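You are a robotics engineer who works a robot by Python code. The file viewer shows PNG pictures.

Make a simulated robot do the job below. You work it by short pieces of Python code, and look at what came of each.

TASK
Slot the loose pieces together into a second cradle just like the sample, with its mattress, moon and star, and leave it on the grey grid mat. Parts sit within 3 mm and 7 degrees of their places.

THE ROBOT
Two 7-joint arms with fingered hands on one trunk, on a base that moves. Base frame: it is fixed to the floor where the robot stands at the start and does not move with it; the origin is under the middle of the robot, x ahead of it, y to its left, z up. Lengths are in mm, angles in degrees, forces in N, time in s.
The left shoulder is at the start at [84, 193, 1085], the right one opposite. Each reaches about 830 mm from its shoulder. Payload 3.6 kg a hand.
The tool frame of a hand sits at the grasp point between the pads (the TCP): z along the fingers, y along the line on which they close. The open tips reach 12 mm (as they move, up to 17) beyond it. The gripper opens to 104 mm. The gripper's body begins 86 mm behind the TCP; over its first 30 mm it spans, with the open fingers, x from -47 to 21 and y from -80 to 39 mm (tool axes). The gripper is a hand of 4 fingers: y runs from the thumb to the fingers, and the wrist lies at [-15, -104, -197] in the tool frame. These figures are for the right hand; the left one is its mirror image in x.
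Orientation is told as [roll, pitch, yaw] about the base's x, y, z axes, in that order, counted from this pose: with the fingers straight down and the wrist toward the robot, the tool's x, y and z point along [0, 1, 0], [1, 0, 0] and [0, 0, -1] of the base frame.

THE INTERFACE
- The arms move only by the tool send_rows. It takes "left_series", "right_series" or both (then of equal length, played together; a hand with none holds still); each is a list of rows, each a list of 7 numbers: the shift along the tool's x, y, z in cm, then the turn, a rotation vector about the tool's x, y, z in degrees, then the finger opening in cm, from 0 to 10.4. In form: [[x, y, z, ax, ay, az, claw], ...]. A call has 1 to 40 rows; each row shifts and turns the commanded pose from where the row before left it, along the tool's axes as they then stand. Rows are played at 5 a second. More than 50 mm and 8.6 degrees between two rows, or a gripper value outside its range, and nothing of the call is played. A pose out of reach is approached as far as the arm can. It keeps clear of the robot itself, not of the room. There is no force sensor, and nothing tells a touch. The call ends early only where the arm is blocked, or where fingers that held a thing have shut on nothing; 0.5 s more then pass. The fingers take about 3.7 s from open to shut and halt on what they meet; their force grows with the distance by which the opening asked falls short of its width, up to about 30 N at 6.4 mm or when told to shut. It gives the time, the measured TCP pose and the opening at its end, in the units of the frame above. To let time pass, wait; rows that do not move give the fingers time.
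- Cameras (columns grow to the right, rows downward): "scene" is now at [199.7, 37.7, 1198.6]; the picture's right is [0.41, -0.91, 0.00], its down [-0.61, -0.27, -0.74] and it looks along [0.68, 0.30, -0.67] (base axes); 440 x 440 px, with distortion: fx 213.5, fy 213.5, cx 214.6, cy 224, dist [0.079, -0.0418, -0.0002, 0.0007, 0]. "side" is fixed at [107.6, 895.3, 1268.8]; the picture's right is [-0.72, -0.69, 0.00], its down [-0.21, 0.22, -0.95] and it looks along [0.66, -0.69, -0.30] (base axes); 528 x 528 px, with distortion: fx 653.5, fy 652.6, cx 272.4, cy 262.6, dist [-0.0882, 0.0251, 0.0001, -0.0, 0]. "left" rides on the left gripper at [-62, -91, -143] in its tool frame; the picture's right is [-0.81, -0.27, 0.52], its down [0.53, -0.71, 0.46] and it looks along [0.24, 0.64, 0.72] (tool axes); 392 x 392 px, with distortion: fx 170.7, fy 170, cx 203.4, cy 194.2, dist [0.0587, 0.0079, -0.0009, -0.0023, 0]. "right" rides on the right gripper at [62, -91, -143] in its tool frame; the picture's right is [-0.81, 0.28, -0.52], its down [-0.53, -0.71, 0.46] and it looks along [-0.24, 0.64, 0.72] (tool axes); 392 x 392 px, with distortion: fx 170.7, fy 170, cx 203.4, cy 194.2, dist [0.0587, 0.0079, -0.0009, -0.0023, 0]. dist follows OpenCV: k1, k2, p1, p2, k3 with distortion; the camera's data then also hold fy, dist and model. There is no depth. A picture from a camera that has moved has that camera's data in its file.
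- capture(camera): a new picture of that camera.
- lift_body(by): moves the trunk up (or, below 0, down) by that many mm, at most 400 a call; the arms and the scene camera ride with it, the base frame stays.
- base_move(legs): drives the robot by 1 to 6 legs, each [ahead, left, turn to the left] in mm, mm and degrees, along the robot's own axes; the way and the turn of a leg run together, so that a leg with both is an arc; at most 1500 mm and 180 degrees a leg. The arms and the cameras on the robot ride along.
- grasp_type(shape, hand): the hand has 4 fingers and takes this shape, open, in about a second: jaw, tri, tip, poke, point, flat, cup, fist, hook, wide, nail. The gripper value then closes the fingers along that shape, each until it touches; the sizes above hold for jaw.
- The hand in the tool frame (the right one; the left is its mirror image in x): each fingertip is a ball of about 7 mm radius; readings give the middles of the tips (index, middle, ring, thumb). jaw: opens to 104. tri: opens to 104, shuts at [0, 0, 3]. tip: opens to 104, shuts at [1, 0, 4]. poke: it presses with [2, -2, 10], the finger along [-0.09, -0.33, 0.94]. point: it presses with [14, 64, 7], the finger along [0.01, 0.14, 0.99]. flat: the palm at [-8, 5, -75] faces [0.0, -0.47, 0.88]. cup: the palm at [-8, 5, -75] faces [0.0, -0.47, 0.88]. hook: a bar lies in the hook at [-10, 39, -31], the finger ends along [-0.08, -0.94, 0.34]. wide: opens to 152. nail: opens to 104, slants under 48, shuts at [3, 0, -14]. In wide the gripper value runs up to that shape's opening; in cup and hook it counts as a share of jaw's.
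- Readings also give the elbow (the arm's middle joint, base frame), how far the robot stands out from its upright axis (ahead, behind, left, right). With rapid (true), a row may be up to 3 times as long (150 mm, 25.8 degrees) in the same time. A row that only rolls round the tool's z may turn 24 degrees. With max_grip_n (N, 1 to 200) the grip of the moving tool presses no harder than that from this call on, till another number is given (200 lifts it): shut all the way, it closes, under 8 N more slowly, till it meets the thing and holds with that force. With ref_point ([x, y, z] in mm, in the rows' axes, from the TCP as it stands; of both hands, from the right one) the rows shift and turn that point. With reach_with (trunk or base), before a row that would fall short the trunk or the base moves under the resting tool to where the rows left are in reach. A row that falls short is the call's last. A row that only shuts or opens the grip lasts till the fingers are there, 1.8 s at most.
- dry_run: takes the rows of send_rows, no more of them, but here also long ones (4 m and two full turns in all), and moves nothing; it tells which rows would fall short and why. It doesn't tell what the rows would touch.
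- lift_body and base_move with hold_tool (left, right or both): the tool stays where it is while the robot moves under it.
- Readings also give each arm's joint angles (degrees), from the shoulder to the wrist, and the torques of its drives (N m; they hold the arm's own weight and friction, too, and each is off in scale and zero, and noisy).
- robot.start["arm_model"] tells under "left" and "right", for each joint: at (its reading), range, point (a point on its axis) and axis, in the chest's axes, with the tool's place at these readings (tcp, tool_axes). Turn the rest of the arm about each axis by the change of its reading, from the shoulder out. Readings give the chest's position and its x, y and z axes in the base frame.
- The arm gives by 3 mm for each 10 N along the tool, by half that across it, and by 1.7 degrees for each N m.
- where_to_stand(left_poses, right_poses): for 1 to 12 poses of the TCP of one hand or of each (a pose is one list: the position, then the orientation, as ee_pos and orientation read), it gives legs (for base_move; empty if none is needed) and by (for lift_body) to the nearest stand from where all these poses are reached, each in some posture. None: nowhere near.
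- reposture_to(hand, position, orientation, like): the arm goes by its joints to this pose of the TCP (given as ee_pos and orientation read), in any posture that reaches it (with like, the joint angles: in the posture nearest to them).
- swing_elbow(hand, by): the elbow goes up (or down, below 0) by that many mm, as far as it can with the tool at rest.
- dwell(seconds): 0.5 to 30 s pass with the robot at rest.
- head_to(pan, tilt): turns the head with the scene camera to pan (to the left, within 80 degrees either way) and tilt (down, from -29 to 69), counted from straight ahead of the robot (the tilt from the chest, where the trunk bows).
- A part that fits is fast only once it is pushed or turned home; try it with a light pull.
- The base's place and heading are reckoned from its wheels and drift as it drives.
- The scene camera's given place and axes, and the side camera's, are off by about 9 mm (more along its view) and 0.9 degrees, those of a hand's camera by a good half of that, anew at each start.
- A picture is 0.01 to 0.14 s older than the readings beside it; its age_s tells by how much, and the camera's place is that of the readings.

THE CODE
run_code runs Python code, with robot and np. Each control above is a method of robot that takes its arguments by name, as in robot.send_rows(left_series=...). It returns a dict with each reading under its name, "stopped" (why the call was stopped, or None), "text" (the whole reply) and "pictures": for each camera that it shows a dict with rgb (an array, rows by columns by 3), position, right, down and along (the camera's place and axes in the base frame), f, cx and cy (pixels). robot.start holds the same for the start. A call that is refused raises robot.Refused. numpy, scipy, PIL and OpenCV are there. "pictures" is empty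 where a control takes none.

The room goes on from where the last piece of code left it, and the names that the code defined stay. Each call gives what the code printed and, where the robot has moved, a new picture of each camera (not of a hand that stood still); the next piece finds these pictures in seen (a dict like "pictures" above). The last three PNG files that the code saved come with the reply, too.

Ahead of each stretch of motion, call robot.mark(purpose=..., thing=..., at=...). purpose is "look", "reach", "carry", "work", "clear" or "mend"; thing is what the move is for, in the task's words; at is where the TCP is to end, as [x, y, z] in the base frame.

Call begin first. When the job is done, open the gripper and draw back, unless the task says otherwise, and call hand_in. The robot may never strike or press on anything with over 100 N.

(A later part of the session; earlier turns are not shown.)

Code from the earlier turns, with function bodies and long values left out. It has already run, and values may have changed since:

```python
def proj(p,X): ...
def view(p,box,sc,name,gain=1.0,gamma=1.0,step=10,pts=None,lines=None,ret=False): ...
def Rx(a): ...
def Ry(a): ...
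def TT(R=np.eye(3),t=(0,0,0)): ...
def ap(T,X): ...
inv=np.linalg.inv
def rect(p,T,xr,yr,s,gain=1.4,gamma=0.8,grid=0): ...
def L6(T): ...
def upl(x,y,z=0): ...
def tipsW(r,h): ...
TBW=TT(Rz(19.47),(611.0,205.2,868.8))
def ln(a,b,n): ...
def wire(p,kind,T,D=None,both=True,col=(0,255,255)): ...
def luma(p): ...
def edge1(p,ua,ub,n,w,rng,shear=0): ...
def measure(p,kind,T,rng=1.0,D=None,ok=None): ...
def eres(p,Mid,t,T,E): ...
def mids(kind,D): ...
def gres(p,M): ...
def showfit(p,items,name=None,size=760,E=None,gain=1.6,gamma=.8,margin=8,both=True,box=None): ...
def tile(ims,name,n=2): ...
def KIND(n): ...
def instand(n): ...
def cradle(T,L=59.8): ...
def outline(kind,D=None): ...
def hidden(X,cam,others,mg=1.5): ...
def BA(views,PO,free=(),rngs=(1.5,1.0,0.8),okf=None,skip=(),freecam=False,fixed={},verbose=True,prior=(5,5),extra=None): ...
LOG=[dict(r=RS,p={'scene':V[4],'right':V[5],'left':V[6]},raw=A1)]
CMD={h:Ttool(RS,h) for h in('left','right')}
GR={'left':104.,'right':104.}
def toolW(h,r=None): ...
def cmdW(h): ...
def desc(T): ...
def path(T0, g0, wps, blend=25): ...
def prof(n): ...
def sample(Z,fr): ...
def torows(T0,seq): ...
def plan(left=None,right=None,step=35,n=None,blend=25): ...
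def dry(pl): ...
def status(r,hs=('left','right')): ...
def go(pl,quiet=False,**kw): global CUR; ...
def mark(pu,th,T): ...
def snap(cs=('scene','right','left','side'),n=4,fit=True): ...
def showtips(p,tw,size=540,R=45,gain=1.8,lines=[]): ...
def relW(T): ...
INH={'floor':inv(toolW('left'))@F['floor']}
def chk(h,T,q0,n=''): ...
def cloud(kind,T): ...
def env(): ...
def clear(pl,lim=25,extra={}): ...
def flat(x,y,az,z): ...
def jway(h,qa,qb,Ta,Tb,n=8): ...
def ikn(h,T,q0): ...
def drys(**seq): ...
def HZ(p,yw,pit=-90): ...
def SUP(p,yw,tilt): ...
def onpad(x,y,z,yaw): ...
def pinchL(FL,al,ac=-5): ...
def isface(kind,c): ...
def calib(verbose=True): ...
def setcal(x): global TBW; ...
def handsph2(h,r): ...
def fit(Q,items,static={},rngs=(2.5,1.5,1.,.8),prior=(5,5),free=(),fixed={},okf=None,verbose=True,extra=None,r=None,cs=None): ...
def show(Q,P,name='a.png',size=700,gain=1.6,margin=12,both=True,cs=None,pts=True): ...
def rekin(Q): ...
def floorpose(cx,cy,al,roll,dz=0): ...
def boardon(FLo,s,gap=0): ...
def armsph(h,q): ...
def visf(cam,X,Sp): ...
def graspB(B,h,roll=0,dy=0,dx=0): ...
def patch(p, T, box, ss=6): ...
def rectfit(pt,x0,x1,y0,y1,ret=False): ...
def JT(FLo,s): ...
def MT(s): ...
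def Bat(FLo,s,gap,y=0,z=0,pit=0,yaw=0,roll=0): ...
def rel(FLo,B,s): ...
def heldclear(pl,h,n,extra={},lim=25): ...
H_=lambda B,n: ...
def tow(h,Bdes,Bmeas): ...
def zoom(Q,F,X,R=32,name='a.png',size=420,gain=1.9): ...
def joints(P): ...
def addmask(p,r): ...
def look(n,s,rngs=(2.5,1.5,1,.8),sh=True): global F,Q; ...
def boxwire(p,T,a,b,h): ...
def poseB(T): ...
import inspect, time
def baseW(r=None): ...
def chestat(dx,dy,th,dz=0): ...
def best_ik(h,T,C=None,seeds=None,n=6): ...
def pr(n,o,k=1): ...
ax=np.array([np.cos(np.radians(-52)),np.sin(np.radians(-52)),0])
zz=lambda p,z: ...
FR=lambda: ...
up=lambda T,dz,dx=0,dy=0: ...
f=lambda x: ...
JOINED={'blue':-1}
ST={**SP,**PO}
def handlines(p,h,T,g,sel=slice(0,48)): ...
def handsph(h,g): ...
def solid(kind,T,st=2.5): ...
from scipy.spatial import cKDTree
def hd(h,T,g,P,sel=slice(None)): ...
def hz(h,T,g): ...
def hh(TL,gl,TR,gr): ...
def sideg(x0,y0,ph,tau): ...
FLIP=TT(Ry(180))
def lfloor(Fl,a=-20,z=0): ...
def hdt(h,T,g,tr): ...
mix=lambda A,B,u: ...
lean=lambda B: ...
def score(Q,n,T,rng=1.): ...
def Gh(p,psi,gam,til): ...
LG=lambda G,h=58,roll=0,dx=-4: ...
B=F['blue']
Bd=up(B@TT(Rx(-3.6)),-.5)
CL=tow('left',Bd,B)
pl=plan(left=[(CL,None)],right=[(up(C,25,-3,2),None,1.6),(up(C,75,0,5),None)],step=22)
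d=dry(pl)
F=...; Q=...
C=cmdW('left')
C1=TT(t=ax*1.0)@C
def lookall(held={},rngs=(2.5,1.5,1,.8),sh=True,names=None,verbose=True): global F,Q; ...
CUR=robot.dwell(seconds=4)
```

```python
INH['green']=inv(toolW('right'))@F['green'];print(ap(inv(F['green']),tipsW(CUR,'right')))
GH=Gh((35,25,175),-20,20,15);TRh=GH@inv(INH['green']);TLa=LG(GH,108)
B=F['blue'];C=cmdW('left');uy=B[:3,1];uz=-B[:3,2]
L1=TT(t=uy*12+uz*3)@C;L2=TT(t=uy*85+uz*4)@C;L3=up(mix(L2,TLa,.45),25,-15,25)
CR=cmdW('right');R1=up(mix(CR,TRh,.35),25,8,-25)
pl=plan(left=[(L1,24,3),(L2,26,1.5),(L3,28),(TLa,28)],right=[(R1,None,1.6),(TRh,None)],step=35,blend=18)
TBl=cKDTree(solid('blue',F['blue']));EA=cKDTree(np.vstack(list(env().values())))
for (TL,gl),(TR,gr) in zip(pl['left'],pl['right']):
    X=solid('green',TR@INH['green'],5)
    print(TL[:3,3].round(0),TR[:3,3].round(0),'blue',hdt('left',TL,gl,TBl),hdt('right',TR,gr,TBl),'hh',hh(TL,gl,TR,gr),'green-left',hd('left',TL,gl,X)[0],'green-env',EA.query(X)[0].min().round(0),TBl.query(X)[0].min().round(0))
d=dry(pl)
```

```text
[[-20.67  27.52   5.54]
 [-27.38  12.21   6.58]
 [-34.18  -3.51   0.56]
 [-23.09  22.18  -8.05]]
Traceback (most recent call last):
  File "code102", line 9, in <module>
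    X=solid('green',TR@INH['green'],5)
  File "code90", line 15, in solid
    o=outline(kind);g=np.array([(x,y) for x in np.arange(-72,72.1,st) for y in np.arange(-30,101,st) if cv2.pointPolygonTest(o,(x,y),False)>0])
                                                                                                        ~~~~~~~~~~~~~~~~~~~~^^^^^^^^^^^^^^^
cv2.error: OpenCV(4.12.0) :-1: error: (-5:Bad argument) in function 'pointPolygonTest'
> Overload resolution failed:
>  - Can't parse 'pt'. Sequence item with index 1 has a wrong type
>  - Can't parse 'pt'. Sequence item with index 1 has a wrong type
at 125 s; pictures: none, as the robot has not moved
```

```python
for (TL,gl),(TR,gr) in zip(pl['left'],pl['right']):
    X=solid('green',TR@INH['green'],5.)
    print(TL[:3,3].round(0),TR[:3,3].round(0),'blue',hdt('left',TL,gl,TBl),hdt('right',TR,gr,TBl),'hh',hh(TL,gl,TR,gr),'green-left',hd('left',TL,gl,X)[0],'green-env',EA.query(X)[0].min().round(0),TBl.query(X)[0].min().round(0))
d=dry(pl)
```

```text
[-48. -21.  49.] [  21. -123.  112.] blue 4.0 79.6 hh (43.6, (20, 24)) green-left 51.1 green-env 66.0 97.0
[-47. -22.  53.] [  22. -122.  114.] blue 6.5 79.8 hh (40.9, (19, 24)) green-left 47.9 green-env 63.0 97.0
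[-45. -24.  61.] [  22. -120.  119.] blue 8.9 79.9 hh (36.5, (19, 24)) green-left 43.1 green-env 60.0 96.0
[-44. -25.  74.] [  23. -118.  124.] blue 9.1 80.4 hh (31.6, (18, 24)) green-left 39.1 green-env 58.0 96.0
[-43. -27.  89.] [  24. -116.  129.] blue 9.1 81.0 hh (27.9, (18, 24)) green-left 37.3 green-env 52.0 95.0
[-42. -28. 103.] [  25. -115.  133.] blue 9.1 82.0 hh (27.1, (18, 24)) green-left 37.5 green-env 45.0 95.0
[-41. -29. 118.] [  26. -113.  138.] blue 14.3 83.1 hh (29.1, (18, 24)) green-left 37.7 green-env 39.0 95.0
[-39. -28. 132.] [  27. -111.  143.] blue 25.7 84.4 hh (33.6, (16, 24)) green-left 40.7 green-env 33.0 96.0
[-35. -20. 144.] [  28. -109.  148.] blue 35.3 86.0 hh (37.2, (53, 52)) green-left 47.5 green-env 28.0 96.0
[-31. -11. 156.] [  29. -107.  153.] blue 45.4 87.8 hh (44.0, (6, 41)) green-left 54.4 green-env 23.0 97.0
[-26.  -1. 168.] [  29. -103.  156.] blue 58.1 87.0 hh (44.3, (6, 41)) green-left 60.0 green-env 16.0 95.0
[-21.   8. 180.] [ 29. -93. 157.] blue 71.7 82.0 hh (43.6, (6, 42)) green-left 64.5 green-env 7.0 89.0
[-17.  18. 192.] [ 28. -84. 159.] blue 86.1 77.3 hh (47.2, (6, 42)) green-left 71.1 green-env 9.0 84.0
[-12.  26. 202.] [ 27. -74. 160.] blue 99.7 72.7 hh (53.3, (5, 42)) green-left 75.7 green-env 17.0 79.0
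[ -4.  30. 208.] [ 27. -64. 161.] blue 109.4 68.8 hh (54.1, (2, 40)) green-left 70.4 green-env 22.0 75.0
[  5.  32. 213.] [ 26. -55. 162.] blue 117.8 65.6 hh (54.1, (2, 39)) green-left 59.2 green-env 31.0 72.0
[ 14.  34. 217.] [ 25. -45. 163.] blue 126.3 63.0 hh (54.2, (0, 38)) green-left 45.4 green-env 42.0 70.0
[ 24.  36. 222.] [ 25. -36. 164.] blue 135.2 61.0 hh (55.0, (0, 38)) green-left 29.7 green-env 54.0 68.0
[ 33.  38. 226.] [ 24. -26. 166.] blue 144.2 60.1 hh (58.1, (0, 37)) green-left 17.5 green-env 64.0 68.0
[ 42.  40. 231.] [ 23. -17. 167.] blue 152.0 60.2 hh (60.4, (0, 0)) green-left 9.1 green-env 72.0 69.0
[ 49.  42. 234.] [ 23.  -9. 168.] blue 158.4 60.9 hh (62.0, (0, 0)) green-left 11.3 green-env 77.0 71.0
[ 54.  43. 237.] [ 23.  -4. 168.] blue 162.3 61.8 hh (62.7, (0, 1)) green-left 17.1 green-env 79.0 72.0
[ 55.  43. 237.] [ 23.  -2. 169.] blue 163.6 62.1 hh (62.6, (0, 3)) green-left 19.5 green-env 79.0 72.0
23 rows: every row is in reach
left fingertips at the last pose, as now bent (base frame): [[663.0, 255.0, 1098.0], [662.0, 271.0, 1092.0], [661.0, 289.0, 1090.0], [633.0, 261.0, 1104.0]]
right fingertips at the last pose, as now bent (base frame): [[642.0, 217.0, 1037.0], [639.0, 206.0, 1024.0], [630.0, 194.0, 1014.0], [627.0, 213.0, 1036.0]]
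at 125 s; pictures: scene, side
```

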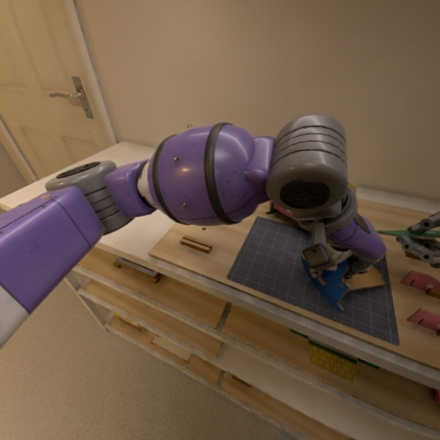

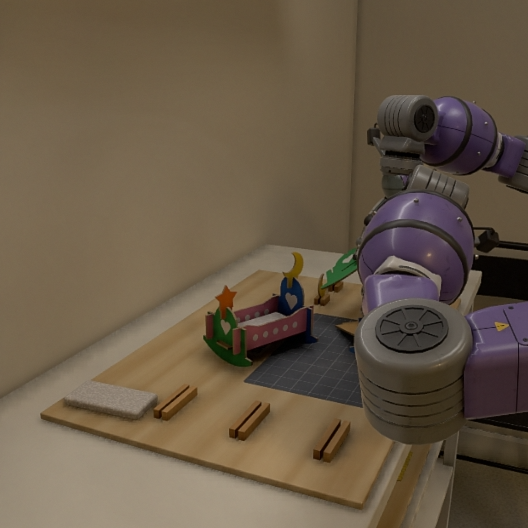

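```python
GH=Gh((25,25,205),-20,20,15);TRh=GH@inv(INH['green']);TLa=LG(GH,112)
L1=TT(t=uy*8+uz*3)@C;L3=up(mix(L2,TLa,.55),25,-5,25)
R1=up(mix(CR,TRh,.35),38,2,-30)
pl=plan(left=[(L1,25,5),(L2,26,1.3),(L3,28),(TLa,28)],right=[(R1,None,1.6),(TRh,None)],step=38,blend=18)
o=[]
for (TL,gl),(TR,gr) in zip(pl['left'],pl['right']):
    X=solid('green',TR@INH['green'],5.)
    o.append([hdt('left',TL,gl,TBl),hdt('right',TR,gr,TBl),hh(TL,gl,TR,gr)[0],hd('left',TL,gl,X)[0],EA.query(X)[0].min(),hdt('right',TR,gr,EA)])
o=np.array(o).min(0);print(o);d=dry(pl)
if 'every row' in d['text'] and o[0]>3.5 and o[2]>18 and o[3]>12 and o[4]>22:
    mark('mend','green end board',TLa);go(pl)
    lookall({'green':'right'},rngs=(4,2.5,1.5,1,.8))
    print('R',ap(inv(F['green']),tipsW(CUR,'right')),'\nL',ap(inv(F['green']),tipsW(CUR,'left')))
```

```text
[ 4.   76.7  25.4  12.7  27.94 58.5 ]
21 rows: every row is in reach
left fingertips at the last pose, as now bent (base frame): [[654.0, 254.0, 1132.0], [653.0, 270.0, 1126.0], [653.0, 287.0, 1124.0], [624.0, 260.0, 1138.0]]
right fingertips at the last pose, as now bent (base frame): [[632.0, 214.0, 1067.0], [629.0, 202.0, 1054.0], [621.0, 190.0, 1044.0], [617.0, 210.0, 1066.0]]
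t 129.7 stopped None chest [176.2, 70.8, 1094.8] {"left joints allow a turn about the tool's z of": [70.0, -70.0], "right joints allow a turn about the tool's z of": [360.0, -200.0]} None
  left [ 44.82  43.79 269.91] [-19.9  15.2 -20.1] err [-0.57 -1.02  1.76  0.22  0.13  0.02] grip 25.0 
    q [135.3, 19.0, -56.5, 66.5, 88.5, -100.6, 39.3] tq [19.22, -1.32, 5.92, 2.05, -0.12, 0.47, 0.08] 
    tips [[-5.4, 20.7, 4.2], [10.8, 21.2, 4.1], [28.2, 21.5, 0.1], [0.0, -22.4, 3.2]]
  right [ 13.34  -2.25 197.51] [ 51.7  11.  -26.9] err [-0.33  0.82  0.96 -0.22  0.49  0.23] grip 2.8 
    q [129.6, 46.7, -74.1, 124.5, -118.2, 73.1, -48.8] tq [13.95, 0.5, 7.99, -1.88, -0.87, -0.53, 0.06] 
    tips [[5.7, 5.5, 4.5], [-10.9, 7.0, 2.8], [-28.0, 1.5, 0.2], [0.8, -7.5, 1.8]]
scene 97 med 0.114 corr [-0.15  0.26  0.22  0.02  0.01 -0.02]
right 73 med 0.075 corr [ 0.46 -0.07  0.39 -0.06 -0.02 -0.06]
left 62 med 0.068 corr [-0.58  0.87  0.14  0.05 -0.04 -0.04]
green [ 11.96  14.97 168.35] chg [-1.07  0.19 -0.06  0.59 -0.51 -0.53] sd [0.13 0.07 0.12 0.08 0.07 0.1 ] {'scene': (56, 0.8), 'right': (44, 0.5), 'left': (28, 0.4), 'side': (52, 0.7)}
floor [ -8.95 -64.19  14.43] chg [-0.68 -0.    0.24 -0.07 -0.04  0.26] sd [0.16 0.06 0.11 0.21 0.1  0.11] {'scene': (21, 0.5), 'right': (11, 0.5), 'left': (9, 0.6), 'side': (10, 0.7)}
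blue [-49.39 -17.25  -0.3 ] chg [ 0.23  0.16  0.16  0.26 -0.11  0.19] sd [0.14 0.05 0.11 0.07 0.08 0.12] {'scene': (60, 0.4), 'right': (21, 0.5), 'left': (15, 0.4), 'side': (60, 0.6)}
blue rel [-8.97 -0.11  0.1  -0.15  5.5  -2.01] lean 5.8
R [[-19.8   27.21   5.49]
 [-26.36  11.84   6.75]
 [-33.07  -3.99   0.95]
 [-22.2   22.83  -7.75]] 
L [[ -4.64 106.28  13.51]
 [ 11.56 106.42  13.8 ]
 [ 28.95 110.46  13.84]
 [  0.19 106.95 -29.66]]
at 130 s; pictures: scene, right, left, side, a.png
```

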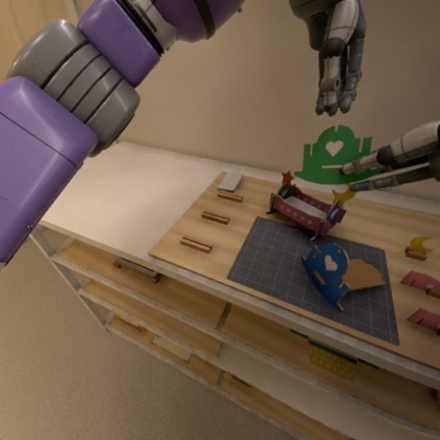

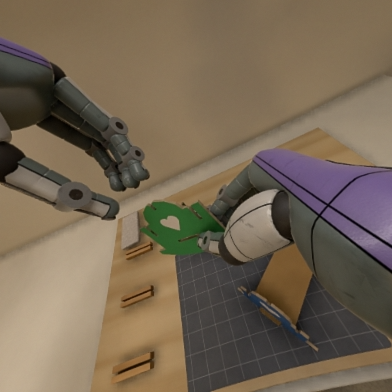

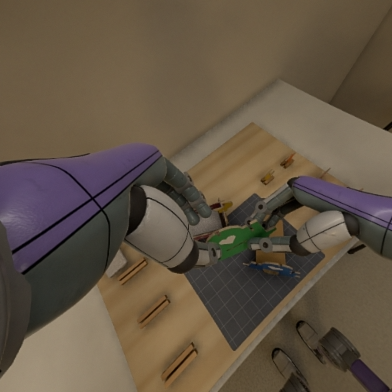

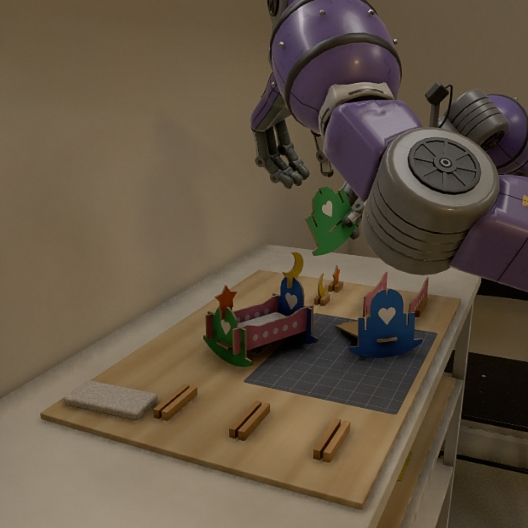

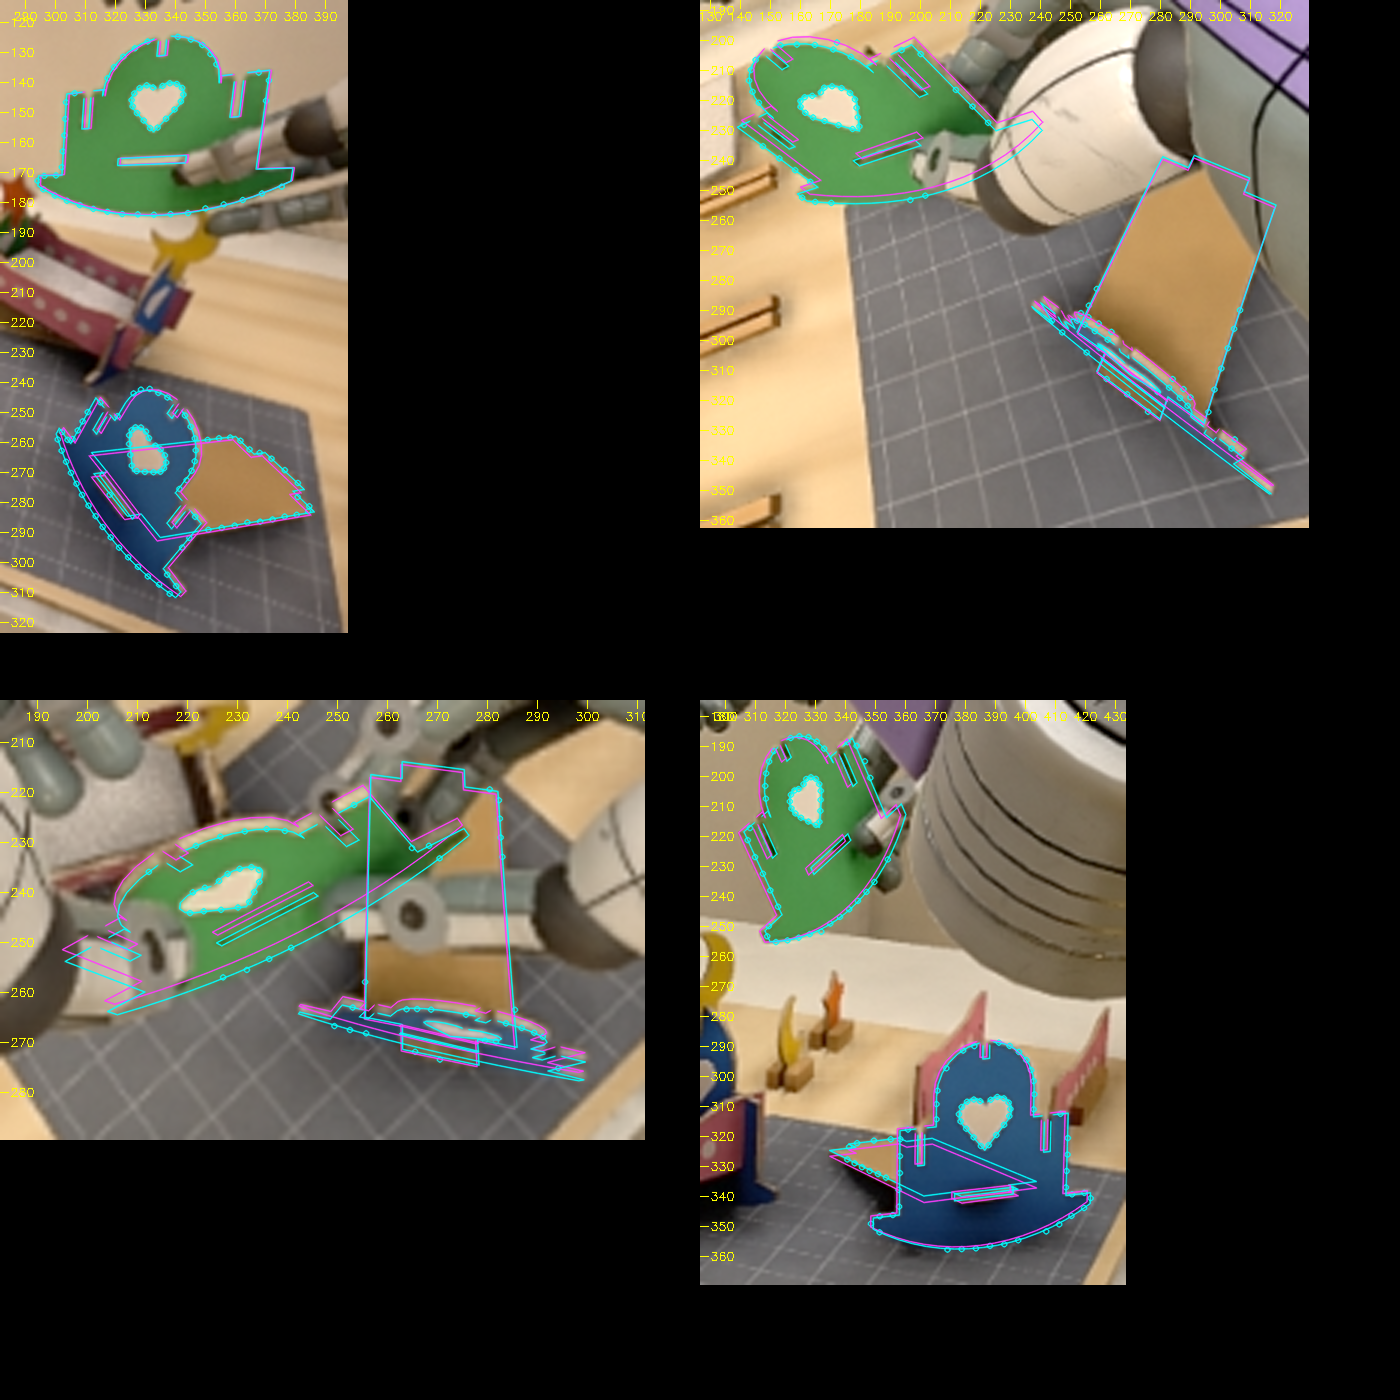

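```python
INH['green']=inv(toolW('right'))@F['green'];G=F['green']
def LG2(G,h,x=-2,yw=-5,roll=0): return G@TT(Ry(yw),(x,h,0))@TT(np.array([[1,0,0],[0,0,1],[0,-1,0.]]).T)@TT(Ry(roll))@TT(t=(0,1.,0))
print(L6(inv(LG(G,58))@LG2(G,58)),desc(LG(G,58)),desc(LG2(G,58)))
Tg=tow('left',LG2(G,54),toolW('left'));Tm=tow('left',LG2(G,92),toolW('left'))
pl=plan(left=[(Tm,24),(Tg,13)],step=18,blend=8);pl['left']+=[(Tg,13)]
X=solid('green',G);er=inv(cmdW('left'))@toolW('left')
print([(hd('left',T@er,g,X)[0],hh(T@er,g,toolW('right'),1)[0]) for T,g in pl['left']])
pl['left']+=[(Tg,1.)]*3
d=dry(pl)
if 'every row' in d['text']:
    mark('mend','green end board',Tg);go(pl)
    lookall({'green':'right'},names=('green',))
    print('R',ap(inv(F['green']),tipsW(CUR,'right')),'\nL',ap(inv(F['green']),tipsW(CUR,'left')))
```

```text
[-3.09  5.    0.   -0.    0.    5.  ] [ 29.27  30.86 221.54] [-20.27  15.37 -20.99] [ 32.99  26.33 221.24] [-21.48  13.59 -25.82]
[(18.3, 62.5), (15.1, 56.7), (12.0, 47.2), (8.0, 33.3), (6.1, 21.0), (4.9, 14.2), (4.5, 11.8), (4.5, 11.8)]
11 rows: every row is in reach
left fingertips at the last pose, as now bent (base frame): [[653.0, 230.0, 1078.0], [653.0, 246.0, 1072.0], [655.0, 263.0, 1070.0], [612.0, 240.0, 1086.0]]
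t 133.3 stopped None chest [176.2, 70.9, 1094.8] {"left joints allow a turn about the tool's z of": [80.0, -90.0]} None
  left [ 30.89  26.33 216.51] [-21.4  13.5 -26. ] err [ 0.43 -1.75  2.78  0.21  0.25  0.23] grip 0.2 
    q [126.8, 21.7, -55.5, 77.6, 88.0, -95.3, 39.6] tq [18.95, -1.73, 6.75, 1.53, -0.12, 0.64, 0.1] 
    tips [[-5.4, 6.2, 3.6], [9.8, 6.5, 3.5], [28.5, 2.7, 0.9], [-0.2, -8.6, 2.9]]
scene 97 med 0.102 corr [-0.2   0.28  0.32  0.02  0.02 -0.02]
right 73 med 0.073 corr [ 0.41 -0.09  0.36 -0.07 -0.01 -0.06]
left 65 med 0.065 corr [-0.27  1.06  0.23 -0.03  0.09 -0.07]
green [ 10.31  15.48 168.61] chg [-0.21 -0.06 -1.79  4.38  1.45 -0.15] sd [0.13 0.09 0.14 0.08 0.08 0.1 ] {'scene': (32, 0.7), 'right': (24, 0.4), 'left': (32, 0.4), 'side': (23, 0.6)}
floor [ -9.06 -64.03  14.49] chg [-0.2   0.02  0.02 -0.07 -0.04 -0.02] sd [0.17 0.07 0.12 0.24 0.11 0.11] {'scene': (20, 0.6), 'right': (11, 0.9), 'left': (11, 0.3), 'side': (10, 0.9)}
blue [-49.27 -17.27  -0.35] chg [-0.08 -0.05 -0.09 -0.02 -0.01  0.03] sd [0.17 0.1  0.14 0.09 0.09 0.14] {'scene': (60, 0.5), 'right': (18, 0.5), 'left': (25, 0.6), 'side': (25, 0.7)}
blue rel [-9.27 -0.17  0.08 -0.19  5.44 -2.01] lean 5.8
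R [[-20.37  28.81   6.61]
 [-26.38  12.43   6.95]
 [-32.92  -3.82   2.21]
 [-22.31  22.21  -8.29]] 
L [[ -7.4   49.99   3.82]
 [  7.66  50.35   5.93]
 [ 26.66  52.96   4.21]
 [ -0.45  49.67 -10.26]]
at 133 s; pictures: scene, left, side, a.png
```

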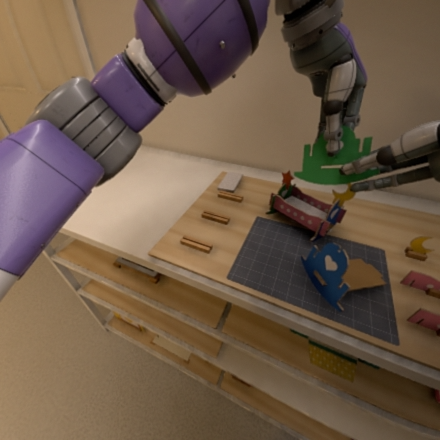

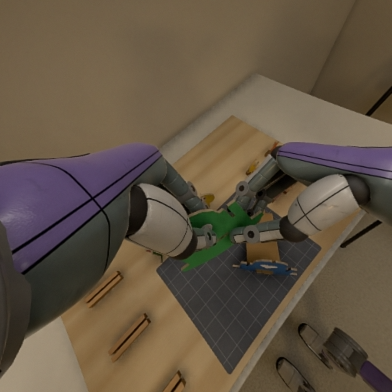

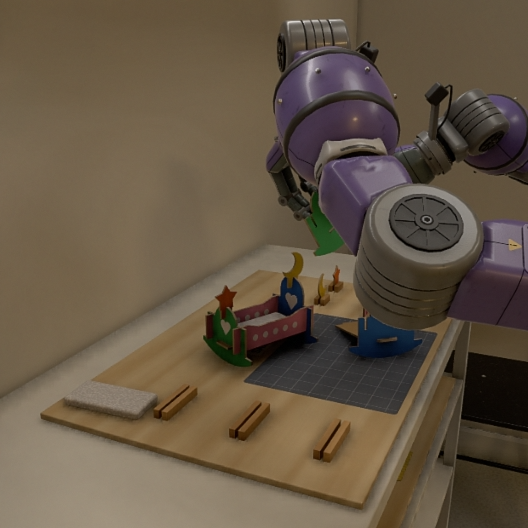

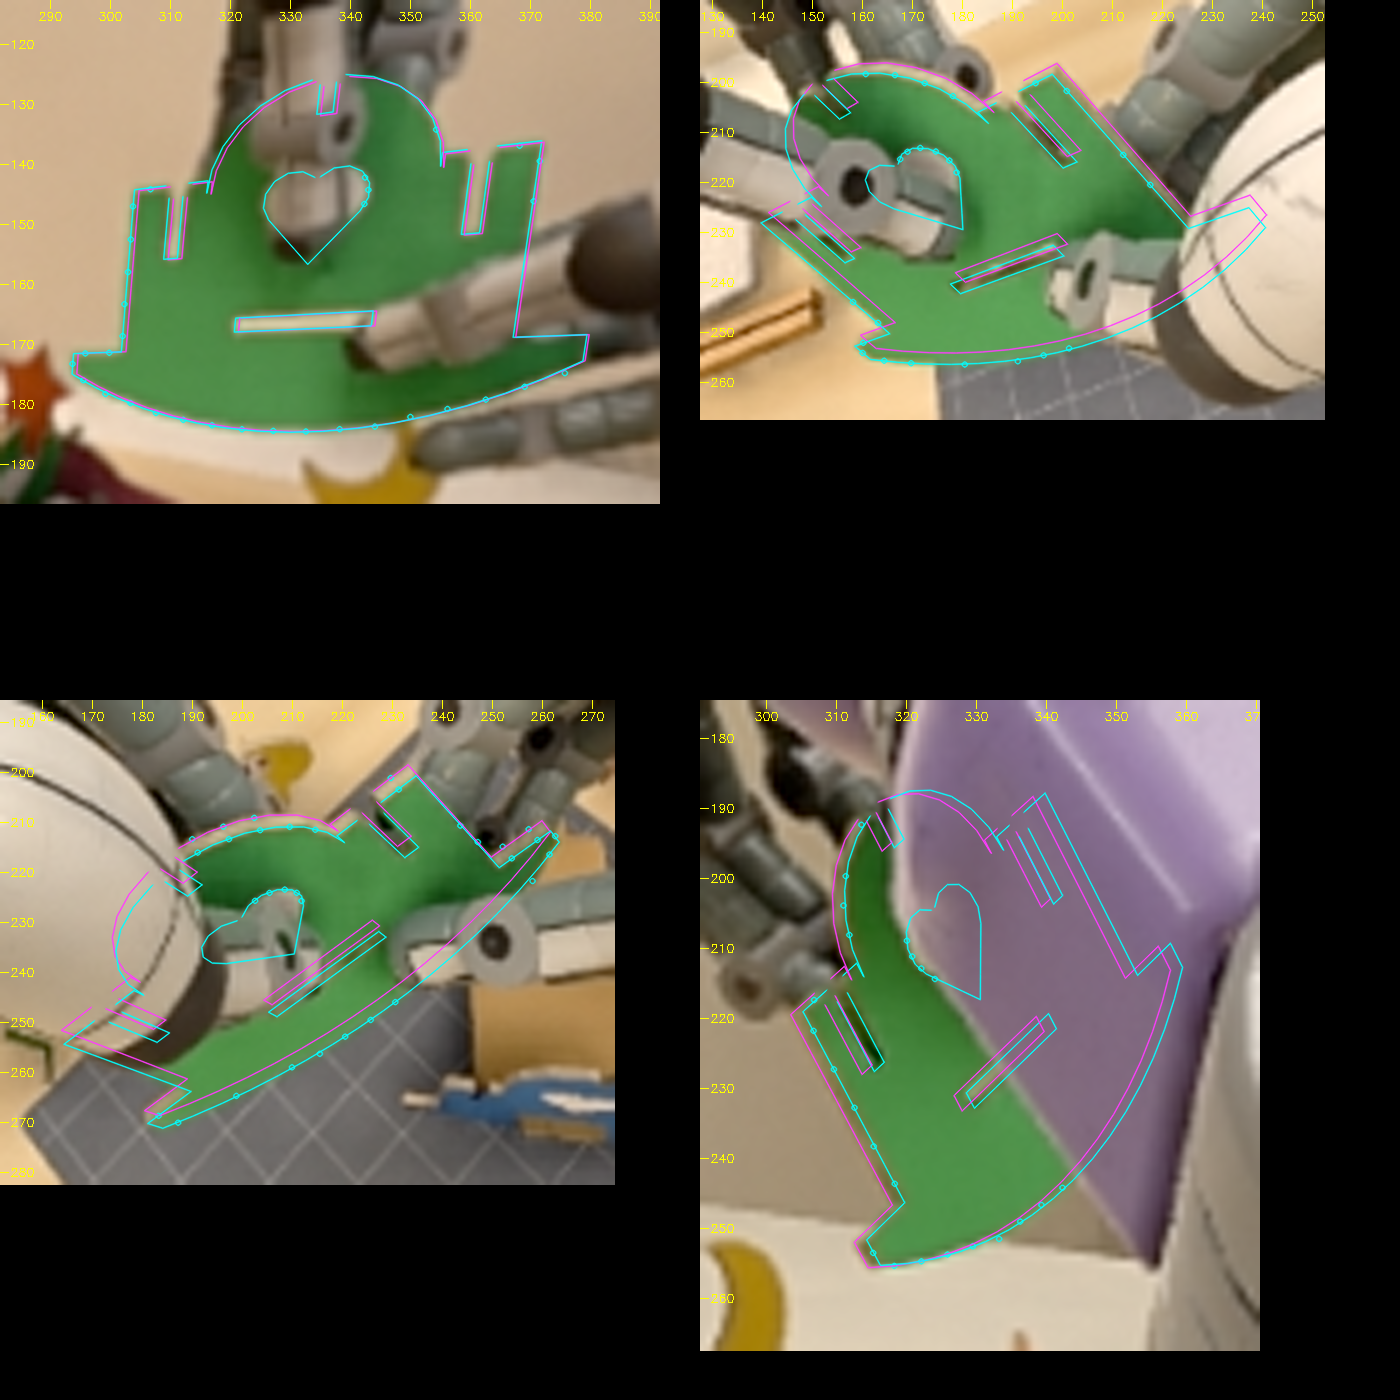

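```python
INH['green']=inv(toolW('left'))@F['green'];print(inv(INH['green']).round(2))
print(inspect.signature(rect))
ims=[]
for k,p in (('side',Q['side']),('left',Q['left']),('right',Q['right']),('scene',Q['scene']),('l1',LOG[16]['p']['left']),('l2',LOG[18]['p']['left'])):
    Ls=[proj(p,[(x,y0,10.8),(x,y1,10.8)]) for x in(-52.2-1.8,-52.2+1.8) for y0,y1 in((175,187),(263,275))]
    u=np.vstack(Ls);c=u.mean(0);r=np.abs(u-c).max()+4
    im=view(p,(c[0]-r,c[1]-r,c[0]+r,c[1]+r),520/(2*r),'',1.5,.8,lines=Ls,ret=True)[:520,:520];o=np.zeros((520,520,3),np.uint8);o[:im.shape[0],:im.shape[1]]=im;ims.append(o)
tile(ims,'a.png',3)
def Lpose(roll,lift,az=-50):
    M=floorpose(*(F['blue'][:2,3]+59.8*np.array([np.cos(np.radians(az)),np.sin(np.radians(az))])),az,roll,lift)@TT(t=(-59.8,0,0))
    for sl in np.arange(5,30,.1):
        T=M@TT(Rx(roll)@Ry(sl)@Rx(-roll))@TT(t=(59.8,0,0))
        if cloud('floor',T)[:,2].min()<1.4: return T,sl
def rfl(a=-8,l=-8,tau=5): return TT(np.array([[1,0,0],[0,0,-1],[0,1,0.]]).T@Rx(-tau),(a,l,0))@TT(t=(0,1,-3.5))
for roll in(20,24):
  for lift in(1,6,12):
    T,sl=Lpose(roll,lift)
    for a,l,tau in((0,-8,5),(0,-8,12),(-6,-12,8)):
        H=T@rfl(a,l,tau);print(roll,lift,round(sl,1),a,l,tau,hz('right',H,15),hd('right',H,15,solid('blue',Bat(T,-1,-9.7,0,0,3))),'final',hz('right',floorpose(0,0,-50,roll)@rfl(a,l,4),20))
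```

```text
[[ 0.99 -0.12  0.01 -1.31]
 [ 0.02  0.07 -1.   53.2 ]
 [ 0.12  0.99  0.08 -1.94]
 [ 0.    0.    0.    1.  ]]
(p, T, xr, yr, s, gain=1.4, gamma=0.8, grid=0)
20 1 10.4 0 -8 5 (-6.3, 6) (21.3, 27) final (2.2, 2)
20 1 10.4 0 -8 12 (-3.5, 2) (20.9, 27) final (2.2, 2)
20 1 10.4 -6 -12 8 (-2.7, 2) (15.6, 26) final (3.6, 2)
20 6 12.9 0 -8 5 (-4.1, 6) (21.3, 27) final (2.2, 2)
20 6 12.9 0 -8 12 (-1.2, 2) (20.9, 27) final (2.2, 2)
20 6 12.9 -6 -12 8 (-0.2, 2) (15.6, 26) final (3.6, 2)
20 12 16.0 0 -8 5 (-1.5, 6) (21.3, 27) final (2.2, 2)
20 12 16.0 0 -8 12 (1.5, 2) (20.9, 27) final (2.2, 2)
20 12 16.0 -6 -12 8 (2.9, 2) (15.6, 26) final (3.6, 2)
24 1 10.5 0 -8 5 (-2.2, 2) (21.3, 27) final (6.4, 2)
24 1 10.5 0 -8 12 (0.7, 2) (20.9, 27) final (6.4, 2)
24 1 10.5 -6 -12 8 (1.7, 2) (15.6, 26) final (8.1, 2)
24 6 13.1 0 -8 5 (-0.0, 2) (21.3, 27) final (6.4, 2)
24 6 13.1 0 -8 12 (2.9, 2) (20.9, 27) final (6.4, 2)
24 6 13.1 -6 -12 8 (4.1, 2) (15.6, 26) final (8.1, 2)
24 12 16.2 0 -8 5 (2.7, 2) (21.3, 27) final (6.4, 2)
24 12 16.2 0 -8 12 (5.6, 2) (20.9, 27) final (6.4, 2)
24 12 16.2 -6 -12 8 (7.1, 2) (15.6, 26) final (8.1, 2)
at 133 s; pictures: a.png
```

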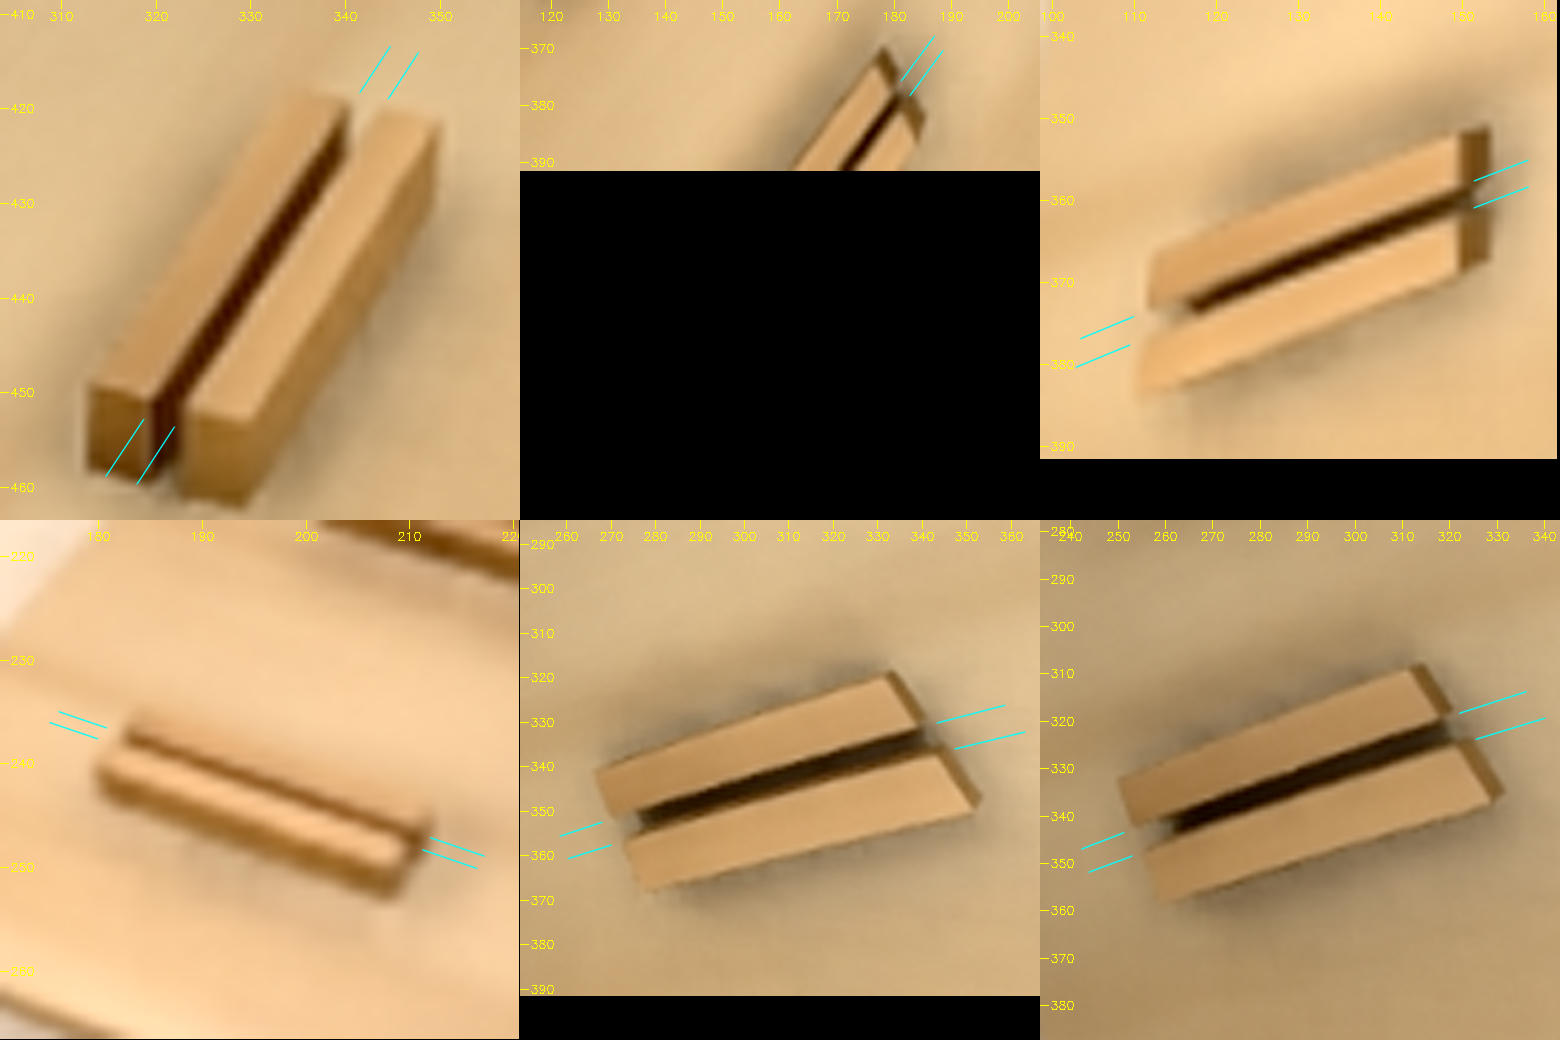

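```python
CR=cmdW('right');CL=cmdW('left');back=lambda T,d:T@TT(t=(0,0,-d))
Gs=lambda z,x=-52.4:upl(x,225,z)@FLIP
TL1=H_(Gs(60),'green');TL2=H_(Gs(17),'green')
TFp,_=Lpose(24,8);HRf=TFp@rfl(-6,-12,8);TRw=up(back(HRf,70),15);print(desc(HRf),desc(TRw))
p0={'left':[(CL,1.)]*3,'right':[(CR,14),(CR,24),(back(CR,6),26)]}
mark('mend','green end board',TL2)
sv=(dict(CMD),dict(GR));CMD['right']=TBW@back(CR,6);GR['right']=26
p1=plan(left=[(back(CL,8),None,8),(TL1,None),(TL2,None,1.5)],right=[(back(CR,55),26),(up(TRw,45,15,-5),24),(TRw,20)],step=40,blend=25)
CMD.update(sv[0]);GR.update(sv[1])
pl={h:p0[h]+p1[h] for h in p0};TBl=cKDTree(np.vstack([solid('blue',F['blue']),solid('floor',F['floor'])]));o=[]
for (TL,gl),(TR,gr) in zip(pl['left'],pl['right']):
    X=solid('green',TL@INH['green'],5.)
    o.append([hdt('right',TR,gr,TBl),hh(TL,gl,TR,gr)[0],hd('right',TR,gr,X)[0],EA.query(X)[0].min(),TBl.query(X)[0].min(),hdt('right',TR,gr,EA)])
o=np.array(o);print(o.round(0).T);d=dry(pl)
```

```text
[-16.58 -59.83  34.26] [ -25.36   55.34 -161.3 ] [ -56.25 -104.91   85.24] [ -25.36   55.34 -161.3 ]
[[ 82.  84.  87.  91. 103. 112. 105.  97.  90.  84.  78.  73.  69.  66.  63.  60.  59.  58.  57.  55.  48.  36.  34.]
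 [ 13.  14.  17.  21.  37.  55.  66.  77.  91. 109. 128. 147. 166. 186. 208. 229. 246. 261. 273. 271. 271. 271. 272.]
 [  2.   7.   7.   5.   4.  16.  20.  32.  47.  66.  87. 109. 132. 156. 180. 204. 225. 243. 255. 260. 257. 254. 253.]
 [ 97.  97.  97.  97.  97.  97.  99. 103. 109. 116. 124. 128. 132. 140. 150. 157. 162. 167. 168. 165. 163. 162. 162.]
 [ 92.  92.  92.  93.  95.  97.  98.  95.  90.  88.  87.  89.  95. 106. 116. 129. 144. 159. 166. 164. 162. 161. 161.]
 [ 73.  70.  73.  79.  95. 108. 108. 106. 105. 105. 106. 108. 110. 106. 102.  95.  88.  80.  73.  65.  48.  38.  35.]]
23 rows: every row is in reach
left fingertips at the last pose, as now bent (base frame): [[493.0, 393.0, 933.0], [489.0, 409.0, 934.0], [483.0, 425.0, 936.0], [478.0, 395.0, 933.0]]
right fingertips at the last pose, as now bent (base frame): [[597.0, 86.0, 943.0], [583.0, 93.0, 948.0], [570.0, 101.0, 958.0], [599.0, 92.0, 957.0]]
at 133 s; pictures: scene, side
```

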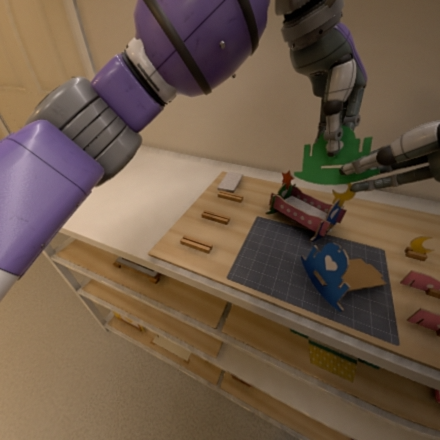

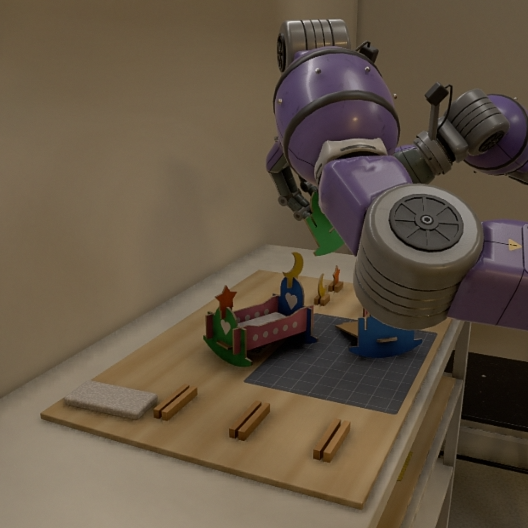

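```python
xb=F['green'][:3,0];sh=lambda T,v:TT(t=v)@T
p0={'left':[(CL,1.)]*3,'right':[(CR,14),(CR,26),(sh(CR,-6*xb),30)]}
def plan_after(p0,**kw):
    sv=(dict(CMD),dict(GR))
    for h,s in p0.items(): CMD[h]=TBW@s[-1][0];GR[h]=s[-1][1]
    try: p1=plan(**kw)
    finally: CMD.update(sv[0]);GR.update(sv[1])
    return {h:p0[h]+p1[h] for h in p0}
pl=plan_after(p0,left=[(back(CL,8),None,8),(TL1,None),(TL2,None,1.5)],right=[(sh(CR,-58*xb),30),(up(TRw,45,15,-5),26),(TRw,20)],step=40,blend=25);o=[]
for (TL,gl),(TR,gr) in zip(pl['left'],pl['right']):
    X=solid('green',TL@INH['green'],5.);o.append([hdt('right',TR,gr,TBl),hd('right',TR,gr,X)[0]])
o=np.array(o)[1:].min(0);print(o);d=dry(pl)
if 'every row' in d['text'] and o[1]>5:
    go(pl);lookall({'green':'left'},names=('green',));print(L6(inv(Gs(17))@F['green']))
```

```text
[33.5  7.7]
23 rows: every row is in reach
left fingertips at the last pose, as now bent (base frame): [[493.0, 393.0, 933.0], [489.0, 409.0, 934.0], [483.0, 425.0, 936.0], [478.0, 395.0, 933.0]]
right fingertips at the last pose, as now bent (base frame): [[597.0, 86.0, 943.0], [583.0, 93.0, 948.0], [570.0, 101.0, 957.0], [599.0, 92.0, 957.0]]
t 139.5 stopped None chest [175.8, 70.9, 1094.7] {"left joints allow a turn about the tool's z of": [220.0, -110.0], "right joints allow a turn about the tool's z of": [150.0, -50.0]} None
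  left [-55.64 223.53  68.21] [ 1.  -4.  -7.1] err [-0.34 -1.42  1.89  0.25  0.07  0.16] grip 0.2 
    q [104.7, 68.9, -58.8, 136.8, 60.1, -82.7, 57.0] tq [10.78, 1.75, 7.12, 0.55, -0.71, 0.34, 0.1] 
    tips [[-5.4, 6.2, 3.6], [11.0, 5.8, 3.0], [27.8, 2.7, 1.2], [-0.2, -8.6, 2.9]]
  right [ -56.81 -104.18   83.91] [ -25.3   55.3 -161.4] err [-0.57  1.26  0.83 -0.01  0.15  0.07] grip 21.0 
    q [118.0, 63.0, -71.0, 126.1, -80.0, 78.0, 26.3] tq [12.5, 1.45, 7.66, -1.07, 0.09, -0.32, 0.1] 
    tips [[6.3, 17.2, 3.7], [-10.7, 16.3, 4.0], [-28.2, 17.8, 0.4], [0.0, -18.0, 2.2]]
scene 95 med 0.106 corr [ 0.06  0.22 -0.01  0.02 -0.01 -0.02]
right 60 med 0.04 corr [-0.43  0.6  -0.41 -0.   -0.09  0.06]
left 75 med 0.047 corr [ 0.78  0.07 -0.94  0.06  0.11 -0.1 ]
green [-52.77 225.68  14.08] chg [ 0.74 -0.92  1.15 -2.38  1.5   0.39] sd [0.13 0.15 0.06 0.05 0.06 0.13] {'scene': (22, 0.8), 'left': (37, 0.5), 'side': (46, 0.7)}
floor [ -8.76 -64.56  14.43] chg [ 0.59 -0.12  0.05  0.52  0.06 -0.2 ] sd [0.08 0.1  0.13 0.16 0.1  0.1 ] {'scene': (19, 0.6), 'right': (33, 0.3)}
blue [-49.03 -17.18  -0.38] chg [-0.25 -0.02 -0.08  0.11  0.15 -0.24] sd [0.11 0.08 0.13 0.11 0.12 0.1 ] {'scene': (56, 0.4), 'right': (31, 0.6), 'left': (10, 0.4), 'side': (7, 1.3)}
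blue rel [-8.72 -0.22 -0.05  0.08  5.62 -1.62] lean 5.7
[ 0.68 -2.92 -0.37 -2.15  1.34  0.5 ]
at 140 s; pictures: scene, right, left, side, a.png
```

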